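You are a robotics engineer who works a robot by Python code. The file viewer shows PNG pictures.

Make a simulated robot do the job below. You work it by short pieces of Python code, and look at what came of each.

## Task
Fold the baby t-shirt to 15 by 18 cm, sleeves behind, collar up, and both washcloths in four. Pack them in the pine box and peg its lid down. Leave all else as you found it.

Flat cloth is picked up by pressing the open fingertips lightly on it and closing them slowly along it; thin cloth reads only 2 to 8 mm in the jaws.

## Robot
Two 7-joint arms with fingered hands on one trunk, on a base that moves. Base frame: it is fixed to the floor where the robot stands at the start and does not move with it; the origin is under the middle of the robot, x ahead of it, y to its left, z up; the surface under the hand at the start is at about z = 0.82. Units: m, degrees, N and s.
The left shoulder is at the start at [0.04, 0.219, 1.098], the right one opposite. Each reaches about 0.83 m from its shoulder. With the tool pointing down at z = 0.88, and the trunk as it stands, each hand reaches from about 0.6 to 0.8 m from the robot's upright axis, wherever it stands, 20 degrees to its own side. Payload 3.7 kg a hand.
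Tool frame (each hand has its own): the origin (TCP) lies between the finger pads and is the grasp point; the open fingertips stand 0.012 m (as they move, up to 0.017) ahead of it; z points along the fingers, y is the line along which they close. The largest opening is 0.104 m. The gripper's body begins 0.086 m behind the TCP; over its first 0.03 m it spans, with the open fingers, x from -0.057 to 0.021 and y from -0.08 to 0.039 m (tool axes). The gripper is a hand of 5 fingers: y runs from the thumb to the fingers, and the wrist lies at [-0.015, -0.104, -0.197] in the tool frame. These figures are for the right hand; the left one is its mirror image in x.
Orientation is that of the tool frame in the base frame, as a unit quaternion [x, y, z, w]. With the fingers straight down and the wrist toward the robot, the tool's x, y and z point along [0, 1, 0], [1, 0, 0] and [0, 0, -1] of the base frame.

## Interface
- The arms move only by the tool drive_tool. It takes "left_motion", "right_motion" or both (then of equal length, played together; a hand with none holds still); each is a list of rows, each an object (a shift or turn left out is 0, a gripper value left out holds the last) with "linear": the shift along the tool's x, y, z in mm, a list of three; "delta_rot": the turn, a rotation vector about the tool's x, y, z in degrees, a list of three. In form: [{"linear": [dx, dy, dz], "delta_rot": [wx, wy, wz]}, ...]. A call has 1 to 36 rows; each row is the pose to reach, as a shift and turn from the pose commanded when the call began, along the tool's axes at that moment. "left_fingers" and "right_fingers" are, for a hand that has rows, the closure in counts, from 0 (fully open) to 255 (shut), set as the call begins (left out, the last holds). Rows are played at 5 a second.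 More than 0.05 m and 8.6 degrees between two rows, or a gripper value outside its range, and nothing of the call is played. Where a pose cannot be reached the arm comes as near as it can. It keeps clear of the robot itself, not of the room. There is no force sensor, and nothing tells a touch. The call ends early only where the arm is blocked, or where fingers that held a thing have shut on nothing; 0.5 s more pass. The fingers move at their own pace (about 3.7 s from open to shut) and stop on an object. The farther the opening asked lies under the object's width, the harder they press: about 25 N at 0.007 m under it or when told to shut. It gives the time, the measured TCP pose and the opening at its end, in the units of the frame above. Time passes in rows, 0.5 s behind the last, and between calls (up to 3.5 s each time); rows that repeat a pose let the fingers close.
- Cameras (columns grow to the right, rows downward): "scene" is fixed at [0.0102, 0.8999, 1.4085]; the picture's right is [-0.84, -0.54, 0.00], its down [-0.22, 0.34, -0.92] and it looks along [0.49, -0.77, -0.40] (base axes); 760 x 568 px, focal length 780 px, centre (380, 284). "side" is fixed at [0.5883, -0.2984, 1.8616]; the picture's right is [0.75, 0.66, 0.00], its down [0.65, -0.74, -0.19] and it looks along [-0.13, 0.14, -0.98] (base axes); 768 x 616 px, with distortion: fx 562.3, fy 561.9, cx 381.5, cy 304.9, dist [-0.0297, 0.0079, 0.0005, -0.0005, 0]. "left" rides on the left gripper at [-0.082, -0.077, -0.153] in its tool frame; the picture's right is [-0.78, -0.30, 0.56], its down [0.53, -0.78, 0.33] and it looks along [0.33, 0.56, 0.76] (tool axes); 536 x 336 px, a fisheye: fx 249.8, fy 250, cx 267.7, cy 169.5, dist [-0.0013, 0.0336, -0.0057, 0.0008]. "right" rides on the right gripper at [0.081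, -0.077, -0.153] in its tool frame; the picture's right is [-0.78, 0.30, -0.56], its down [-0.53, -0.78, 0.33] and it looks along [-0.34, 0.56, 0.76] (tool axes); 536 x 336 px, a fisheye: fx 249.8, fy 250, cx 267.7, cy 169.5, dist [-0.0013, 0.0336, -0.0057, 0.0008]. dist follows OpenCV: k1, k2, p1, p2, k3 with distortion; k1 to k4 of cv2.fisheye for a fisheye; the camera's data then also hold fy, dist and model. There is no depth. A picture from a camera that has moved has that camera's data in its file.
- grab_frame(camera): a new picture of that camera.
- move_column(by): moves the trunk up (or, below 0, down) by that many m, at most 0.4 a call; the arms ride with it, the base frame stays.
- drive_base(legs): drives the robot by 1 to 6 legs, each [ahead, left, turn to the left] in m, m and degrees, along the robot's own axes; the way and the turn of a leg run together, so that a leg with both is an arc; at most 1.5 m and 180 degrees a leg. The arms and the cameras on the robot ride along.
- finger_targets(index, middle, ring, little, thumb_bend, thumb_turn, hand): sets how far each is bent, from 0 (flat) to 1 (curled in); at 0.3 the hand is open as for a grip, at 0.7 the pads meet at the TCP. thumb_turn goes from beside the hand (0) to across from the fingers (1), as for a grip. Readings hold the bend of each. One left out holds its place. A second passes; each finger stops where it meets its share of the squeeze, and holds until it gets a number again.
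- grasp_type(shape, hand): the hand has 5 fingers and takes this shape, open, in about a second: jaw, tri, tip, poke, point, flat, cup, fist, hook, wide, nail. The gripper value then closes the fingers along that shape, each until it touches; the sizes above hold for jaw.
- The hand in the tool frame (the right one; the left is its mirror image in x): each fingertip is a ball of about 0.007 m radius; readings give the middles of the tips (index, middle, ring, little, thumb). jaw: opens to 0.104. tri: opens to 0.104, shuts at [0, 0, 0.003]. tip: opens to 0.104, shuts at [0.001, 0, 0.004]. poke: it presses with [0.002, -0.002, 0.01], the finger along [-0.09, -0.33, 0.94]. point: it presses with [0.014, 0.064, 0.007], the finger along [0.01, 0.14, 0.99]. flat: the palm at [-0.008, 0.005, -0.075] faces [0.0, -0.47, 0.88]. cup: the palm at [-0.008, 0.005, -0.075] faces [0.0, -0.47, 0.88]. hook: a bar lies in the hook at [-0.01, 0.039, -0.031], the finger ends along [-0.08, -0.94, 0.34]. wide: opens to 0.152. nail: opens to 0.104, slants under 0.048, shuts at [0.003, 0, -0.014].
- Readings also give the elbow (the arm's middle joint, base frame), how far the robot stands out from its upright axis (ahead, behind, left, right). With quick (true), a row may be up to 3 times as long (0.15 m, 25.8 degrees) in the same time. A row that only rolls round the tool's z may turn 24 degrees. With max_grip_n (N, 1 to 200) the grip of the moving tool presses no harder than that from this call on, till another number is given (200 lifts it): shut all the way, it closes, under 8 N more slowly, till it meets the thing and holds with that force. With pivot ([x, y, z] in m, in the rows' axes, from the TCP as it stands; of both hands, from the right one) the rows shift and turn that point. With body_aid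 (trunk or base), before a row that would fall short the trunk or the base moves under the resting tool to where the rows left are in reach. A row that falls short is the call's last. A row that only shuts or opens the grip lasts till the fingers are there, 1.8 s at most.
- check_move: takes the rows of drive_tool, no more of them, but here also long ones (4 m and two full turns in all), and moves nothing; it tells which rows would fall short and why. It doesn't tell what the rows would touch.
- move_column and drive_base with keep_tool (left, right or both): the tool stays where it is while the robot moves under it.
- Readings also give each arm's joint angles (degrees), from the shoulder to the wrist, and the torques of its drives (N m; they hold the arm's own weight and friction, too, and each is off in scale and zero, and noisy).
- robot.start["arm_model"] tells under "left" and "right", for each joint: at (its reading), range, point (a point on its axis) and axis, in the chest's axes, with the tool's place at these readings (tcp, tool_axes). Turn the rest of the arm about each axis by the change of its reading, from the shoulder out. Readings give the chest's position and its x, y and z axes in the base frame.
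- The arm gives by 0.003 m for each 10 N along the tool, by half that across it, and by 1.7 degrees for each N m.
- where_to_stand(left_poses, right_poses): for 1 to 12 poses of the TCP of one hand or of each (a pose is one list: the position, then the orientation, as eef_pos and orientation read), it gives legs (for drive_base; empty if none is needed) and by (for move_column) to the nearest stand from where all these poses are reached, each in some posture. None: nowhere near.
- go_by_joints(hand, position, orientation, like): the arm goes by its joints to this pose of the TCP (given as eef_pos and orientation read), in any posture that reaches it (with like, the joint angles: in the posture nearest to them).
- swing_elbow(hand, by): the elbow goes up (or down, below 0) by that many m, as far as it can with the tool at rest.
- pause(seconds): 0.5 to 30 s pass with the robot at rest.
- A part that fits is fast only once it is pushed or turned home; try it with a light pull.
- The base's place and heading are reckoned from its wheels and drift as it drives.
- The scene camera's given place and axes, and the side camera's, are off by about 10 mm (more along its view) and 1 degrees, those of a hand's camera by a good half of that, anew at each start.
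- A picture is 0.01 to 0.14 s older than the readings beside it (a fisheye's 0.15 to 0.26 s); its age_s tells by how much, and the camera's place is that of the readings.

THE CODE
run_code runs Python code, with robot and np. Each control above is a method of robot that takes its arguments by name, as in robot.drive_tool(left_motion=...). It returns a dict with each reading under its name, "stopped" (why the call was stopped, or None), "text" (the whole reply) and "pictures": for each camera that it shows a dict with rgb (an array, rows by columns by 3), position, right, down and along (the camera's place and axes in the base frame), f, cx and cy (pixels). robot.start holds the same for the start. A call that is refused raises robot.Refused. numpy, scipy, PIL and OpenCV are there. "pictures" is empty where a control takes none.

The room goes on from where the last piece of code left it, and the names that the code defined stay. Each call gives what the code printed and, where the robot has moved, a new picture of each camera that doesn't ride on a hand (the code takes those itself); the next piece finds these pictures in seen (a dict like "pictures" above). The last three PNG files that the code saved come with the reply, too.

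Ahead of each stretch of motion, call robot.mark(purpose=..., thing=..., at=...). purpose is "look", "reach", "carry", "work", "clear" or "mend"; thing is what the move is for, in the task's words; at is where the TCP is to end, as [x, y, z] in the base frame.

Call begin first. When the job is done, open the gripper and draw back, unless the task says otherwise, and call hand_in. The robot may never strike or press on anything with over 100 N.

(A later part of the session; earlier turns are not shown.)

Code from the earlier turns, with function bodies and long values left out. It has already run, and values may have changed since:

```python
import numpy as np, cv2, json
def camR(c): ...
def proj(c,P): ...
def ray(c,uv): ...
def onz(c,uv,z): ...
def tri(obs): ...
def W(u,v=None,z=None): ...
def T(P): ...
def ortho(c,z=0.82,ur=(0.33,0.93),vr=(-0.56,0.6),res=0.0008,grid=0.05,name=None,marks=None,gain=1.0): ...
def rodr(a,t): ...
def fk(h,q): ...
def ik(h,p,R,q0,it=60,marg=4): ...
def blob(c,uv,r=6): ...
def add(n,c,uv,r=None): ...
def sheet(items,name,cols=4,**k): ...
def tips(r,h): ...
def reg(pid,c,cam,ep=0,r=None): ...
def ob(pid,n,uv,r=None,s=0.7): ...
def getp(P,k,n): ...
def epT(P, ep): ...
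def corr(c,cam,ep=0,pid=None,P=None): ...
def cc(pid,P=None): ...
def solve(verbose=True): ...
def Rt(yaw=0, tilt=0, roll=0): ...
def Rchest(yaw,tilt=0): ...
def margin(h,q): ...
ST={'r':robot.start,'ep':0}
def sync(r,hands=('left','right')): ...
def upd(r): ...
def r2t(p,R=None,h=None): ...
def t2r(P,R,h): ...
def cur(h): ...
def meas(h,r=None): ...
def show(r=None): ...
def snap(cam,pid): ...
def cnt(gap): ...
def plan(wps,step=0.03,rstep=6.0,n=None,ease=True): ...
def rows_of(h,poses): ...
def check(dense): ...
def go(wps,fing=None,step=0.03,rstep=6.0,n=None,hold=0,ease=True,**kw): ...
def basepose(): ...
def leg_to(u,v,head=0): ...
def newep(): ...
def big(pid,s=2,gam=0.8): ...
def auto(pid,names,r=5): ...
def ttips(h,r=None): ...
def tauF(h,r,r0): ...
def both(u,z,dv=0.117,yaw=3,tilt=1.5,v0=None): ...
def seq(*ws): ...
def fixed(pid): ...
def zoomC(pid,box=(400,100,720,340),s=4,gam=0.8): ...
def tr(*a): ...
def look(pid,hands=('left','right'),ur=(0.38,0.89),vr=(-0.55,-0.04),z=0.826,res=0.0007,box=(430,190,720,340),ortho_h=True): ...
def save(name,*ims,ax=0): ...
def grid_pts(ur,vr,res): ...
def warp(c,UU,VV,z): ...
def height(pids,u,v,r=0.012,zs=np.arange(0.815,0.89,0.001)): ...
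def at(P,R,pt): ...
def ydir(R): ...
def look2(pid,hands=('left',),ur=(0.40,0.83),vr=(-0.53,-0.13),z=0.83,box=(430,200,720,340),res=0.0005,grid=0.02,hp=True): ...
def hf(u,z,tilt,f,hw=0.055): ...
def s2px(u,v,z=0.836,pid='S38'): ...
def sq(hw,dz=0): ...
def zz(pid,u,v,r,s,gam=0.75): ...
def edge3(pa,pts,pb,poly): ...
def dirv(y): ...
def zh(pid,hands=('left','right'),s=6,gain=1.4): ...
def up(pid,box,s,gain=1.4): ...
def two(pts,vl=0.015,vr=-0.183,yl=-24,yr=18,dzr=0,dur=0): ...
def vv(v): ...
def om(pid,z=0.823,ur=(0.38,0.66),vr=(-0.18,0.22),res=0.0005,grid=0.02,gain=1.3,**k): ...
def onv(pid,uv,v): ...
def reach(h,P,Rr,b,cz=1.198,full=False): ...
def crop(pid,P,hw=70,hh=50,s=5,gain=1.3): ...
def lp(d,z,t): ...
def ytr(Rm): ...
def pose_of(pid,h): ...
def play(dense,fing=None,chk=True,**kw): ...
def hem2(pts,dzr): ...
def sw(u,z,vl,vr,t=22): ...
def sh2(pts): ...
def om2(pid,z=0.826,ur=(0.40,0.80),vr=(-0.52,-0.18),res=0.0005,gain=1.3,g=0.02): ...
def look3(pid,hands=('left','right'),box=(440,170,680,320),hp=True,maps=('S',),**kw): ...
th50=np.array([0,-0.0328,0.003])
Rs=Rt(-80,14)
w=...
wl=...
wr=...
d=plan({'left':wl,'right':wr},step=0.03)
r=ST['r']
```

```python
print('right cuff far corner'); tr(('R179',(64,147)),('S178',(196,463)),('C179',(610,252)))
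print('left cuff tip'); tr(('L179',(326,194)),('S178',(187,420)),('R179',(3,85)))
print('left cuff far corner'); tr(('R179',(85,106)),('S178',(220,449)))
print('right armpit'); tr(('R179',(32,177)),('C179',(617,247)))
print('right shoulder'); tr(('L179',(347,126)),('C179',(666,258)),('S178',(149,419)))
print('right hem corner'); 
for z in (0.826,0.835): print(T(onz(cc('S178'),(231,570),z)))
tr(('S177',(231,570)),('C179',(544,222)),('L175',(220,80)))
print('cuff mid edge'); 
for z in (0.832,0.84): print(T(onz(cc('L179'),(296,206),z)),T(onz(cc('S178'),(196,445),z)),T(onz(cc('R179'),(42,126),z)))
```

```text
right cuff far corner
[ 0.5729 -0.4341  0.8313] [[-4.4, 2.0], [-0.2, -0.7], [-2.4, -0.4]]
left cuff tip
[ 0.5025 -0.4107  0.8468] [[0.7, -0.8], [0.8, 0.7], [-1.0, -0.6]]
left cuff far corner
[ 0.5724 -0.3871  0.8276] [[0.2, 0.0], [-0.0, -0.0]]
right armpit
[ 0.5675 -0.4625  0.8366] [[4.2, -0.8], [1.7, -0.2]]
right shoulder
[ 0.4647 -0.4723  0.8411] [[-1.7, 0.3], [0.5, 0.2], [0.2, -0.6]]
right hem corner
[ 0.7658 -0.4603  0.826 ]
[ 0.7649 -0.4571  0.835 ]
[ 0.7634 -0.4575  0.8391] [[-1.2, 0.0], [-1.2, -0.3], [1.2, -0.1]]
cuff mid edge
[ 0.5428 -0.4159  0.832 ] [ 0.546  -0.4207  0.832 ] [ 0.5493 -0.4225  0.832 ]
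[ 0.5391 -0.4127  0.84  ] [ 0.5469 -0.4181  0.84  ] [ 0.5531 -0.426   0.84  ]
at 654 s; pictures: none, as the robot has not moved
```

```python
robot.mark(purpose='reach',thing='baby t-shirt',at=W(0.541,-0.427,0.8385).tolist())
RL=Rt(-95,1); RR=Rt(80,4)
Pl=np.array([0.541,-0.4265,0.8385]); Pr=np.array([0.749,-0.4505,0.8335])
wl=[(Pl+[0,0.003,0.03],RL),(Pl,RL)]; wr=[(Pr+[0,-0.002,0.02],RR),(Pr,RR)]
d=plan({'left':wl,'right':wr},step=0.015); print(check(d))
r=play(d); show(); print(ttips('left')); print(ttips('right'))
look3('180')
save('a.png',up('L180',(230,150,370,280),6,1.3),up('R180',(190,170,330,300),6,1.4),ax=1)
```

```text
every row is in reach
left fingertips at the last pose, as now bent (base frame): [[0.36, -0.604, 0.836], [0.375, -0.611, 0.836], [0.391, -0.618, 0.84], [0.403, -0.625, 0.852], [0.382, -0.567, 0.836]]
right fingertips at the last pose, as now bent (base frame): [[0.569, -0.652, 0.829], [0.584, -0.66, 0.829], [0.598, -0.667, 0.833], [0.613, -0.674, 0.845], [0.555, -0.691, 0.827]]
t 656.0 stopped None chest [0.0495, -0.3265, 1.199] base [0.0473, -0.326, -17.9]
left at [ 0.5409 -0.4289  0.8391] cmd [ 0.541  -0.4265  0.8385] gap 0.0269 q [78.0, 5.0, -106.0, 83.0, 94.0, -36.0, -23.0] tau [13.55, -2.93, 7.6, 0.61, 0.08, 0.69, 0.21]
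right at [ 0.7485 -0.4523  0.8339] cmd [ 0.749  -0.4505  0.8335] gap 0.0267 q [75.0, 27.0, -98.0, 42.0, 135.0, -58.0, -84.0] tau [16.76, 0.12, 2.76, -1.08, 0.7, -0.1, -0.1]
[[ 0.5337 -0.4497  0.8348]
 [ 0.55   -0.4514  0.8358]
 [ 0.5659 -0.4535  0.8388]
 [ 0.5806 -0.4572  0.8519]
 [ 0.5427 -0.4075  0.8356]]
[[ 0.7465 -0.4314  0.8317]
 [ 0.7631 -0.4344  0.831 ]
 [ 0.7789 -0.4371  0.8348]
 [ 0.7942 -0.4379  0.8476]
 [ 0.7447 -0.4732  0.8296]]
at 656 s; pictures: scene, side, c.png, h.png, a.png
```

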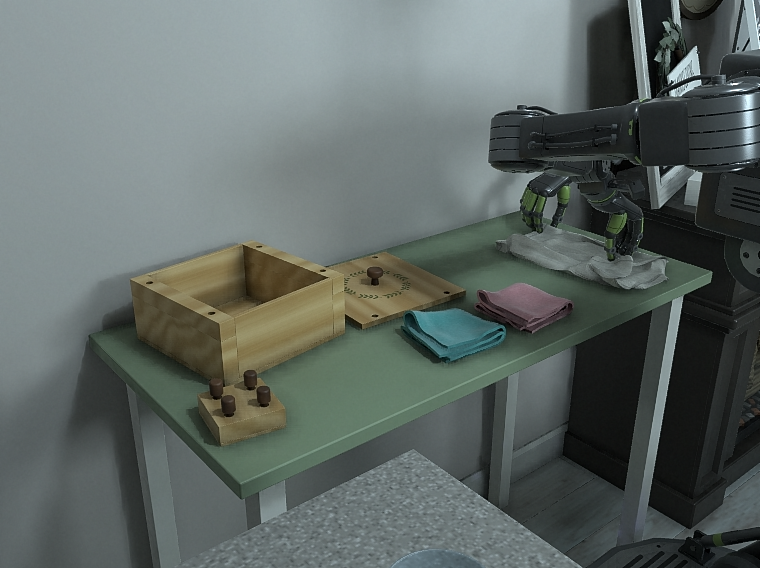

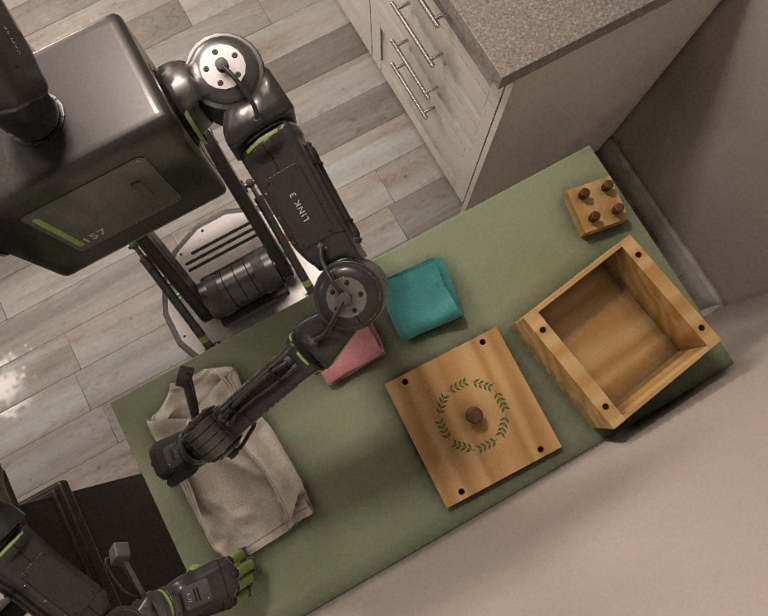

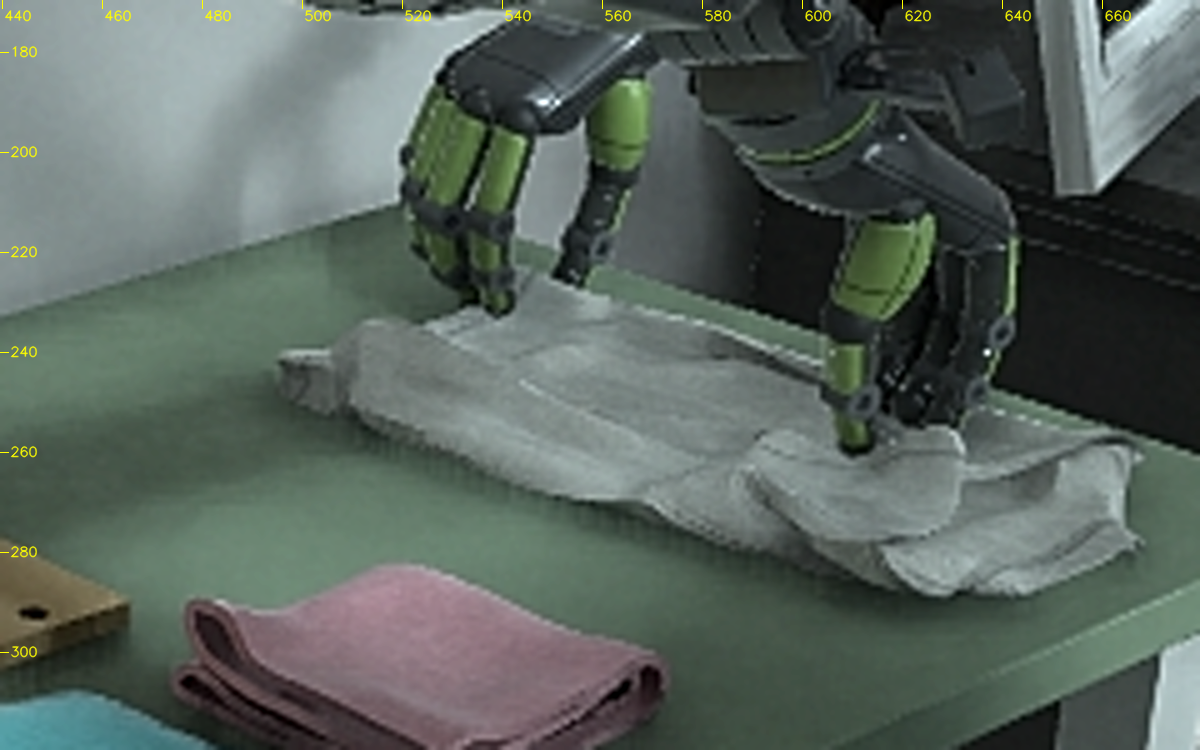

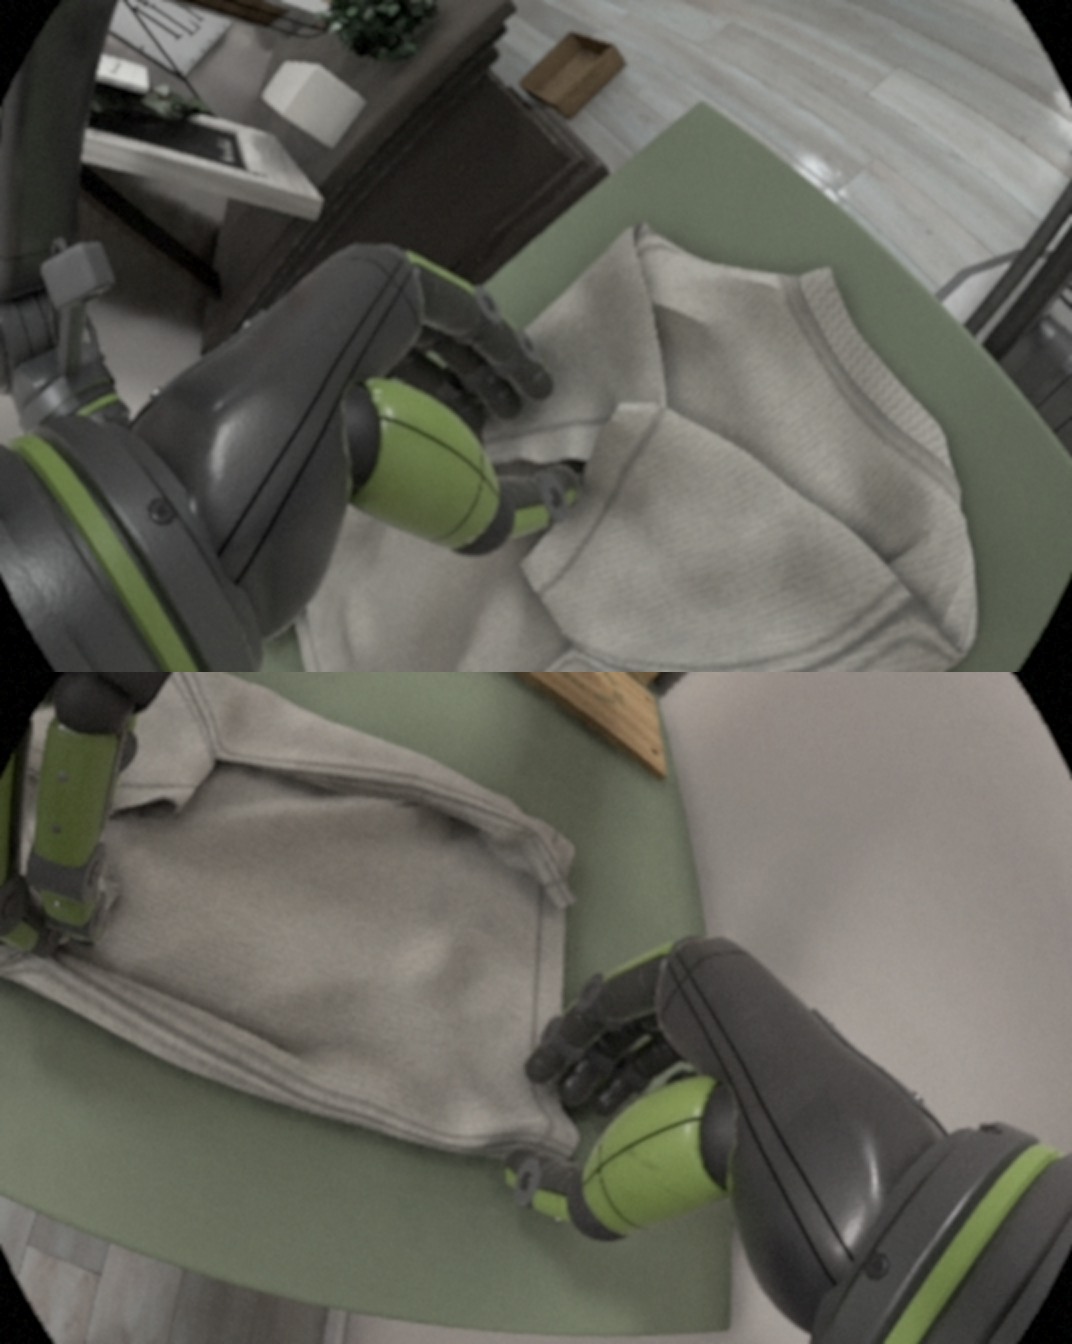

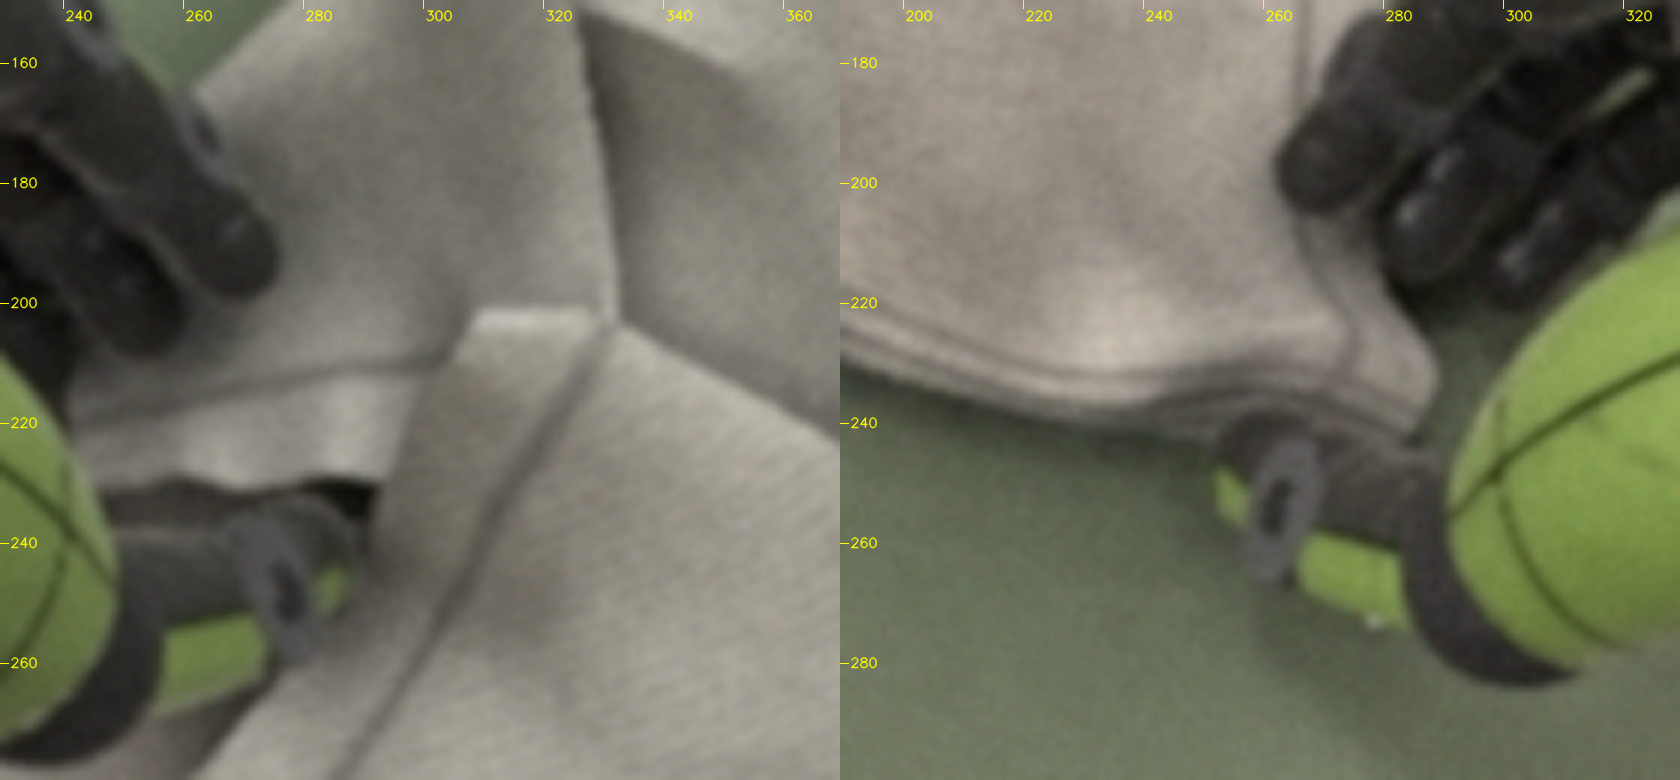

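```python
robot.mark(purpose='work',thing='baby t-shirt',at=W(0.545,-0.41,0.875).tolist())
yl=T(RL[:,1]); yr=T(RR[:,1]); yl[2]=0; yr[2]=0
f=lambda i:min(1,(i+1)/5)
d={'left':[(Pl+yl*0.013*f(i)+np.array([0,0,-0.0015*f(i*2+1)]),RL) for i in range(7)],'right':[(Pr+yr*0.012*f(i)+np.array([0,0,-0.001]),RR) for i in range(7)]}
r=play(d,fing={'left':255,'right':255}); show()
look3('181')
save('a.png',up('L181',(230,150,370,280),6,1.3),up('R181',(190,170,330,300),6,1.4),ax=1)
```

```text
t 658.0 stopped None chest [0.0491, -0.3263, 1.199] base [0.0473, -0.326, -17.9]
left at [ 0.5393 -0.4412  0.8375] cmd [ 0.5399 -0.4394  0.837 ] gap 0.0 q [78.0, 3.0, -105.0, 81.0, 94.0, -36.0, -23.0] tau [13.24, -2.56, 7.2, 0.64, 0.05, 0.57, 0.16]
right at [ 0.7514 -0.4408  0.8338] cmd [ 0.7511 -0.4387  0.8325] gap 0.0 q [75.0, 26.0, -97.0, 41.0, 135.0, -58.0, -83.0] tau [14.91, -0.37, 2.18, -0.9, 0.49, -0.1, -0.12]
at 658 s; pictures: scene, side, c.png, h.png, a.png
```

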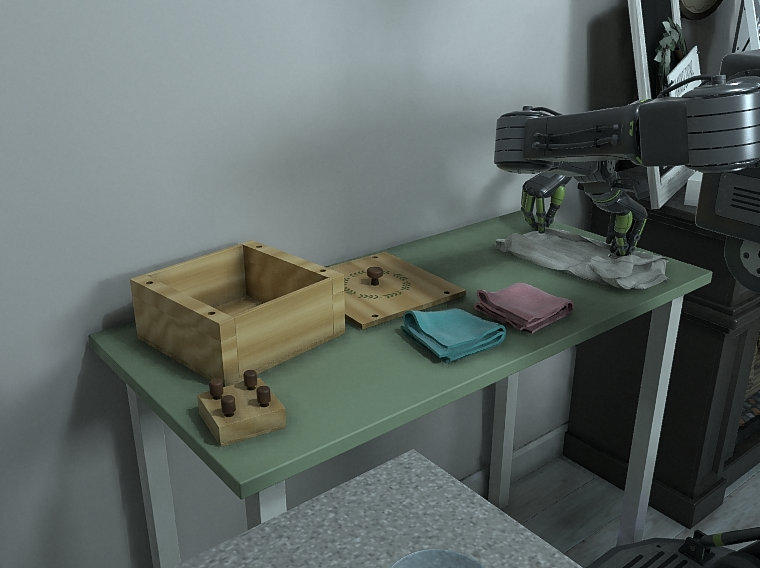

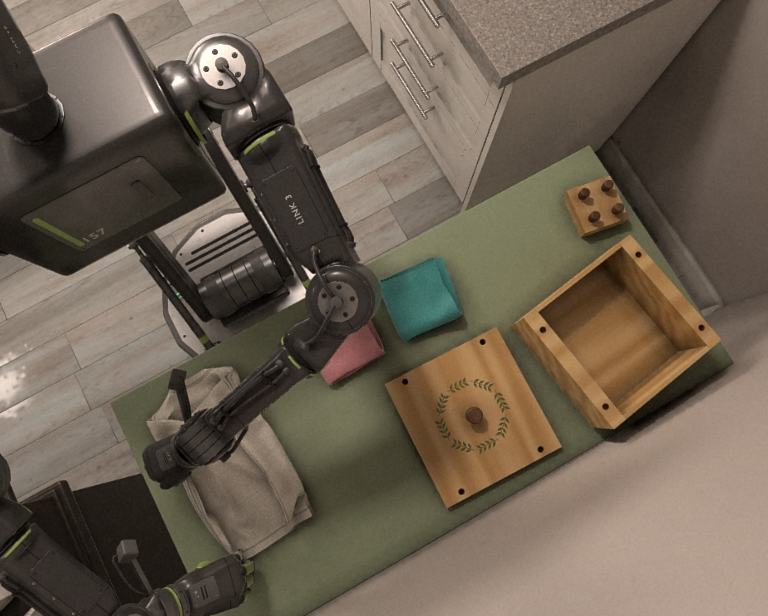

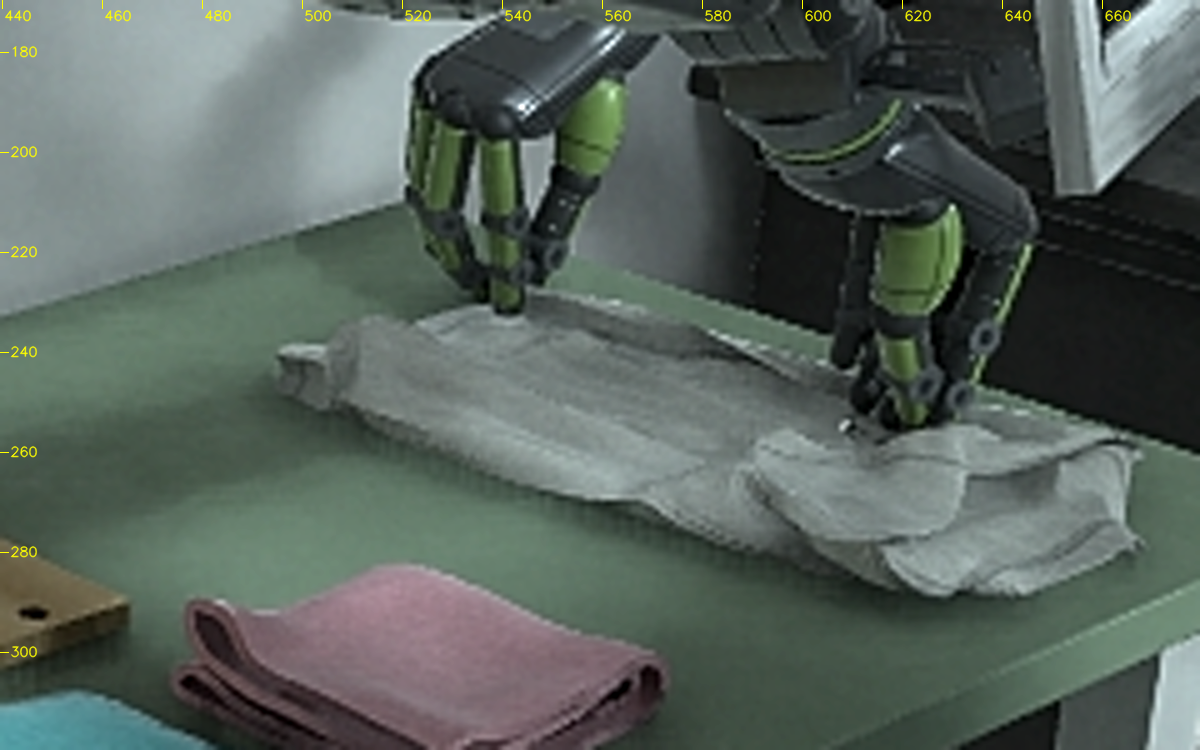

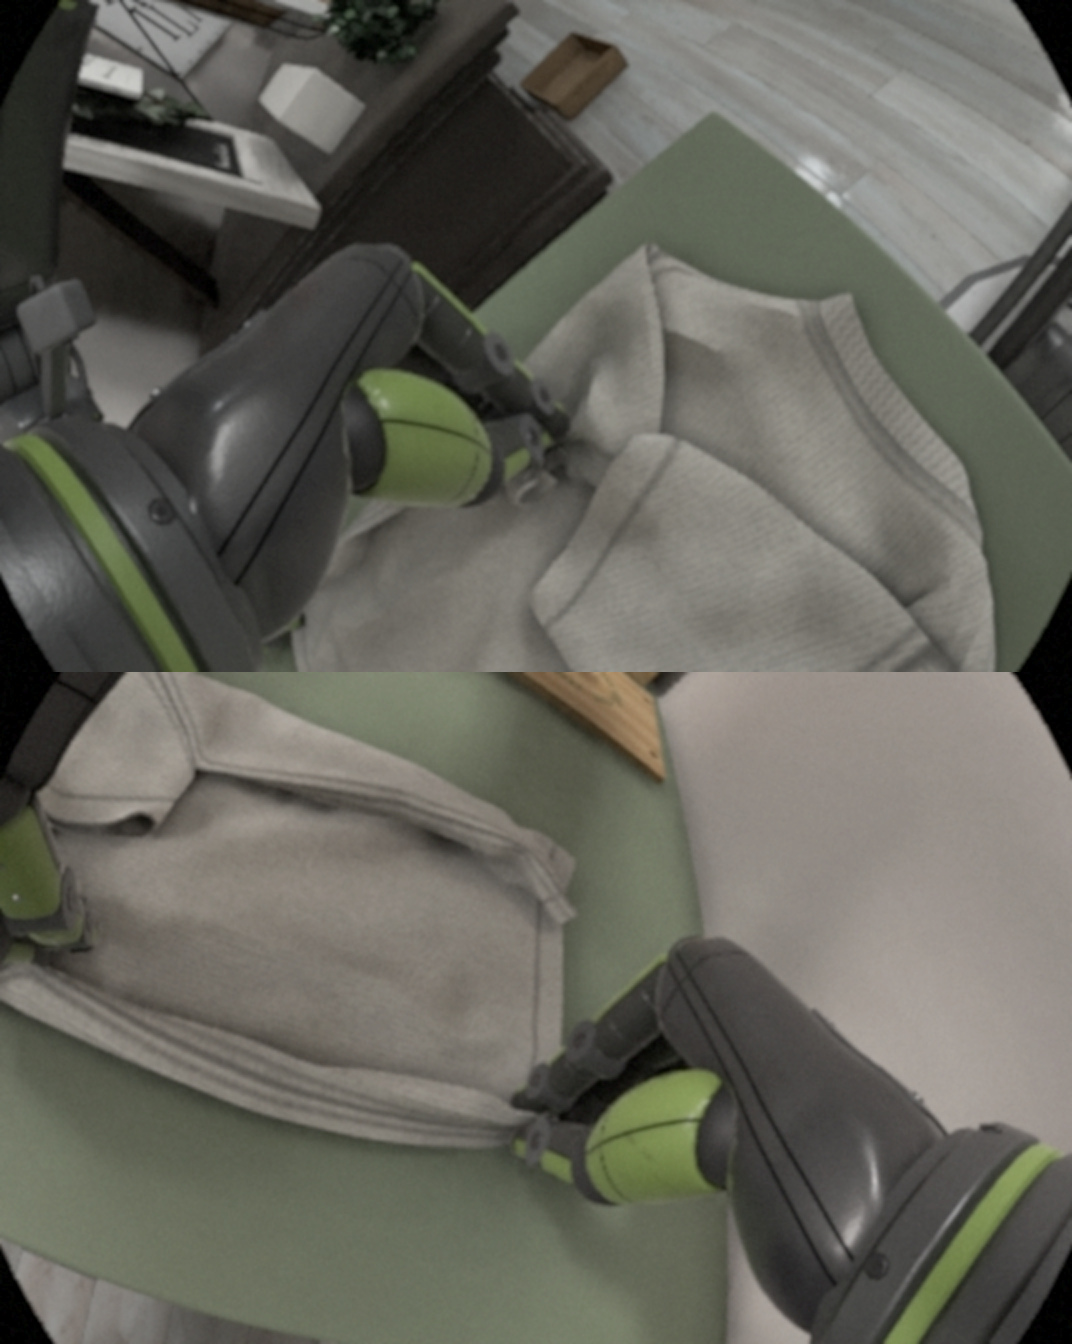

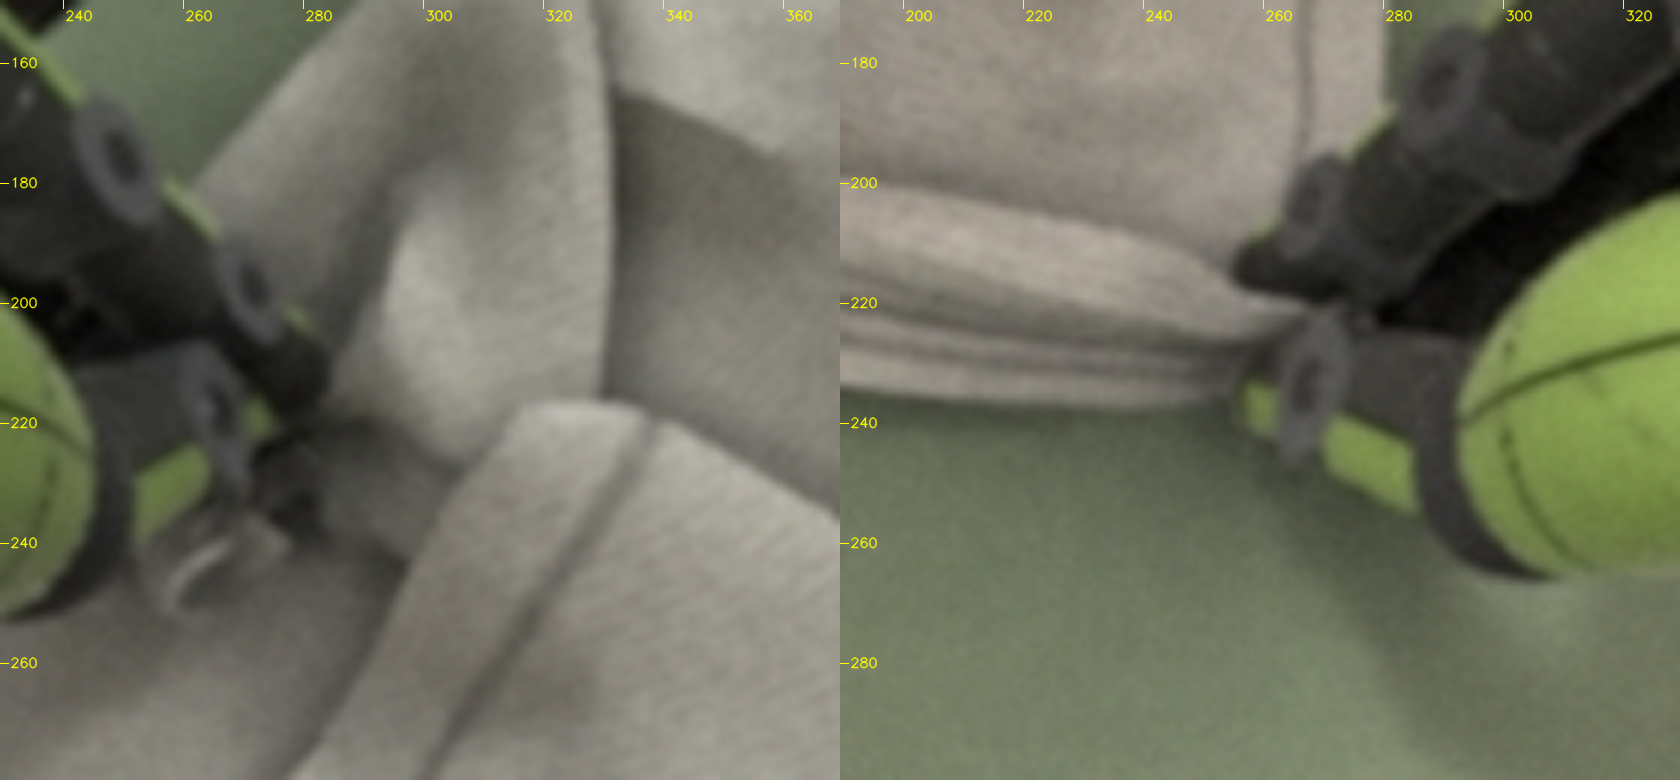

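```python
wl=[((0.543,-0.439,0.858),RL),((0.548,-0.425,0.882),RL)]
wr=[((0.750,-0.440,0.846),Rt(80,2)),((0.748,-0.432,0.855),Rt(80,-2))]
r=go({'left':wl,'right':wr},step=0.012); show()
look3('182')
```

```text
t 660.1 stopped None chest [0.05, -0.3264, 1.1983] base [0.0473, -0.326, -17.9]
left at [ 0.5474 -0.4273  0.8821] cmd [ 0.548 -0.425  0.882] gap 0.0 q [83.0, 6.0, -103.0, 86.0, 98.0, -39.0, -22.0] tau [14.18, -1.6, 7.74, 0.61, 0.08, 0.68, 0.17]
right at [ 0.7479 -0.4337  0.8542] cmd [ 0.748 -0.432  0.855] gap 0.0 q [81.0, 26.0, -104.0, 48.0, 132.0, -56.0, -74.0] tau [18.96, 0.31, 3.61, -1.37, 0.78, 0.04, -0.02]
at 660 s; pictures: scene, side, a.png, c.png, h.png
```

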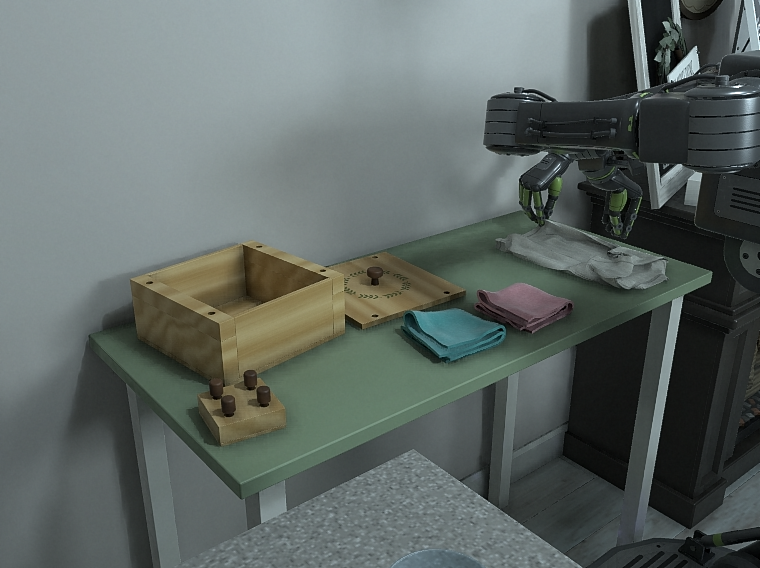

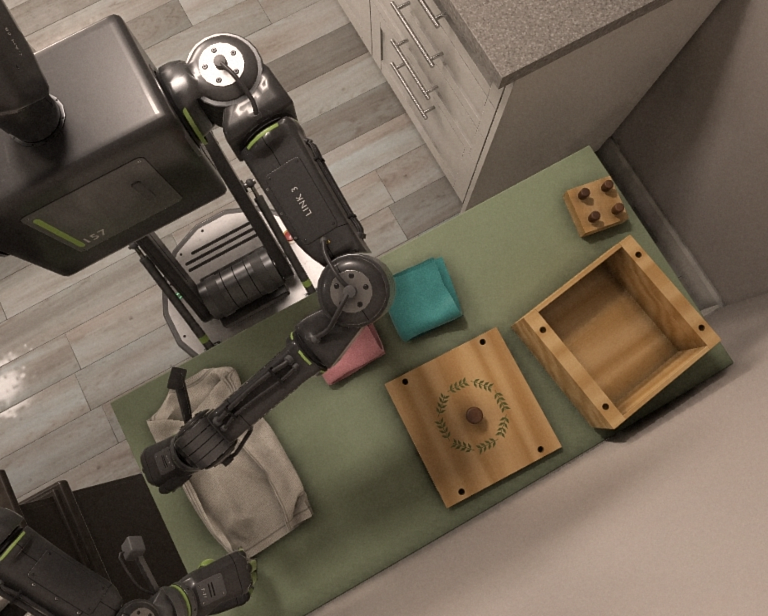

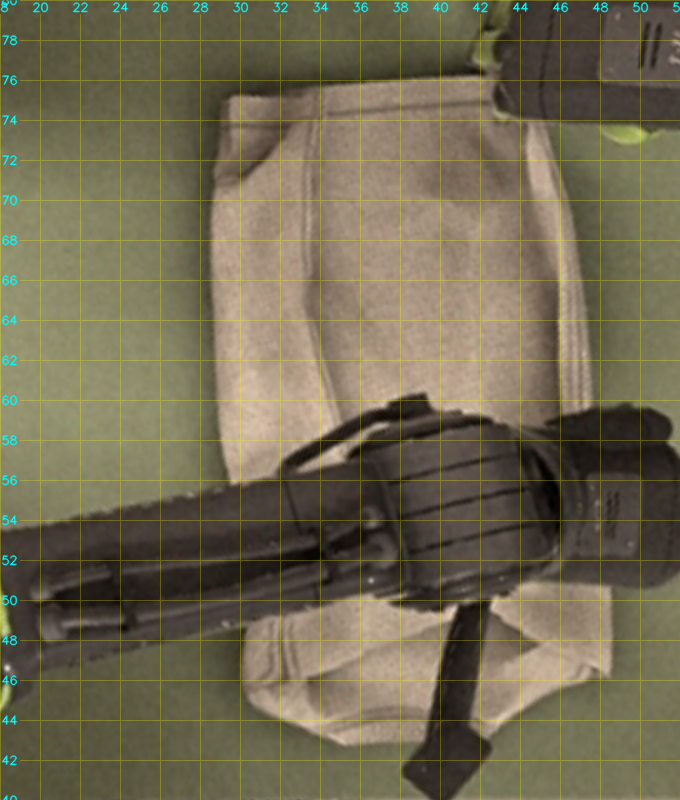

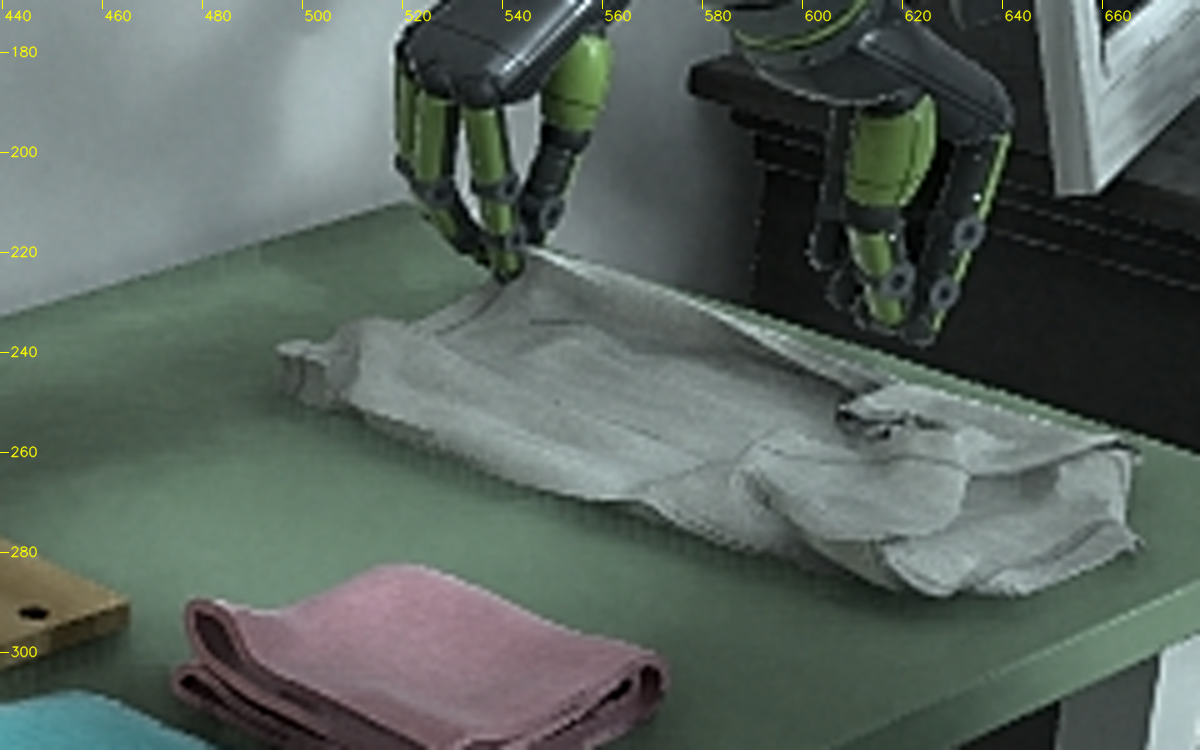

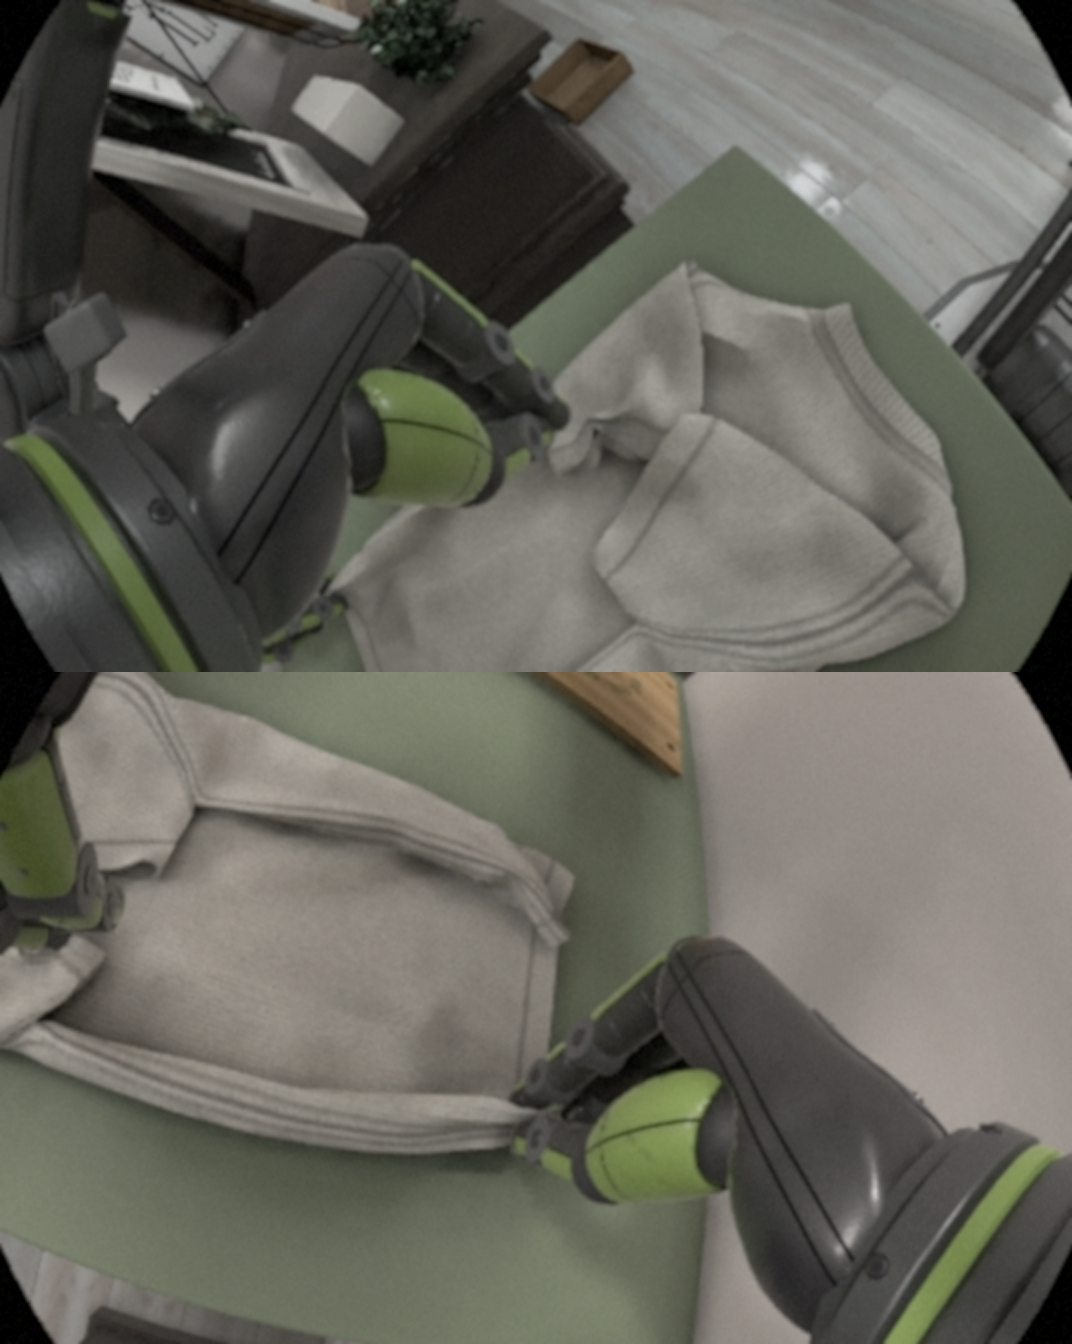

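```python
save('a.png',up('L182',(260,160,370,250),9,1.3),up('C182',(595,235,665,275),14,1.3))
print(ttips('left'))
```

```text
[[ 0.5391 -0.4314  0.8776]
 [ 0.56   -0.4295  0.8796]
 [ 0.575  -0.4326  0.8817]
 [ 0.5893 -0.4369  0.8944]
 [ 0.548  -0.4288  0.8821]]
at 660 s; pictures: a.png
```

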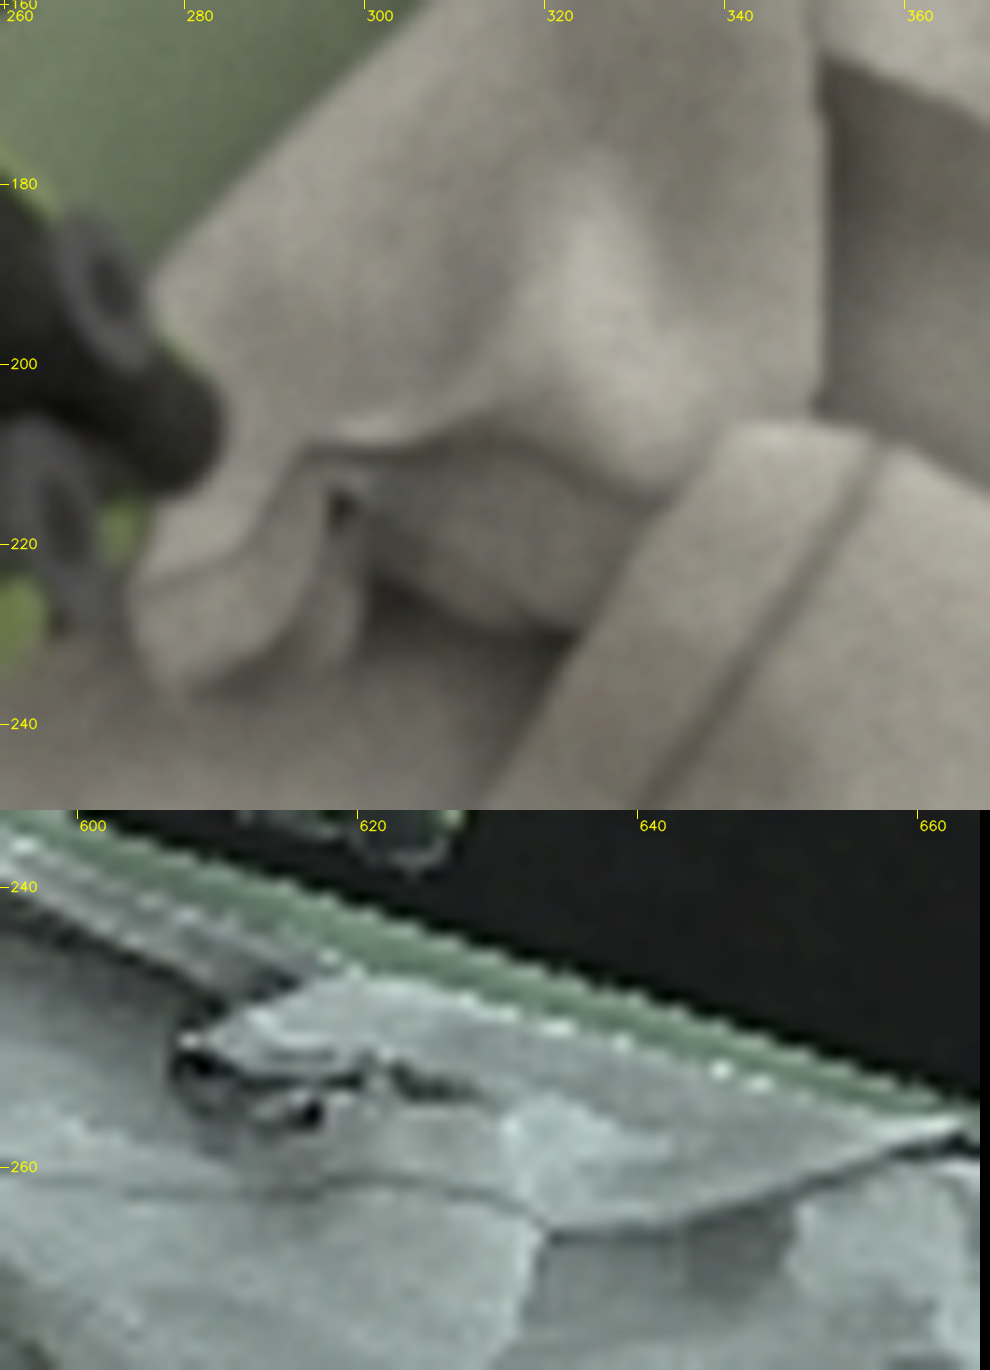

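```python
tr(('L182',(299,217)),('C182',(617,256)))
tr(('L182',(279,236)),('C182',(608,251)),('R182',(52,143)))
tr(('L182',(329,203)),('C182',(632,257)))
robot.mark(purpose='mend',thing='baby t-shirt',at=W(0.535,-0.435,0.836).tolist())
r=go({'left':[((0.536,-0.428,0.864),Rt(-100,4))]},fing={'left':cnt(0.036)},n=9,ease=False); show()
look3('183',hands=('left','right'),maps=('L',),z=0.835,ur=(0.44,0.62),vr=(-0.52,-0.34),res=0.00025)
save('h.png',up('L183',(240,130,380,270),7,1.3),up('R183',(0,60,120,200),7,1.4),ax=1)
```

```text
[ 0.547  -0.4355  0.8289] [[-1.6, 3.0], [1.6, 0.2]]
[ 0.5723 -0.4325  0.8312] [[-2.3, 0.2], [-0.6, 0.9], [-2.9, -1.0]]
[ 0.5107 -0.4258  0.8409] [[-0.0, 0.1], [0.1, -0.0]]
t 662.5 stopped None chest [0.0499, -0.3263, 1.1983] base [0.0473, -0.326, -17.9]
left at [ 0.5359 -0.4298  0.8641] cmd [ 0.536 -0.428  0.864] gap 0.0352 q [78.0, 7.0, -102.0, 85.0, 100.0, -39.0, -32.0] tau [13.51, -2.98, 7.9, 0.67, 0.27, 0.62, 0.09]
right at [ 0.7478 -0.434   0.8542] cmd [ 0.748 -0.432  0.855] gap 0.0 q [81.0, 26.0, -104.0, 48.0, 132.0, -56.0, -74.0] tau [18.67, -0.09, 3.73, -1.48, 0.87, 0.09, 0.0]
at 663 s; pictures: scene, side, a.png, c.png, h.png
```

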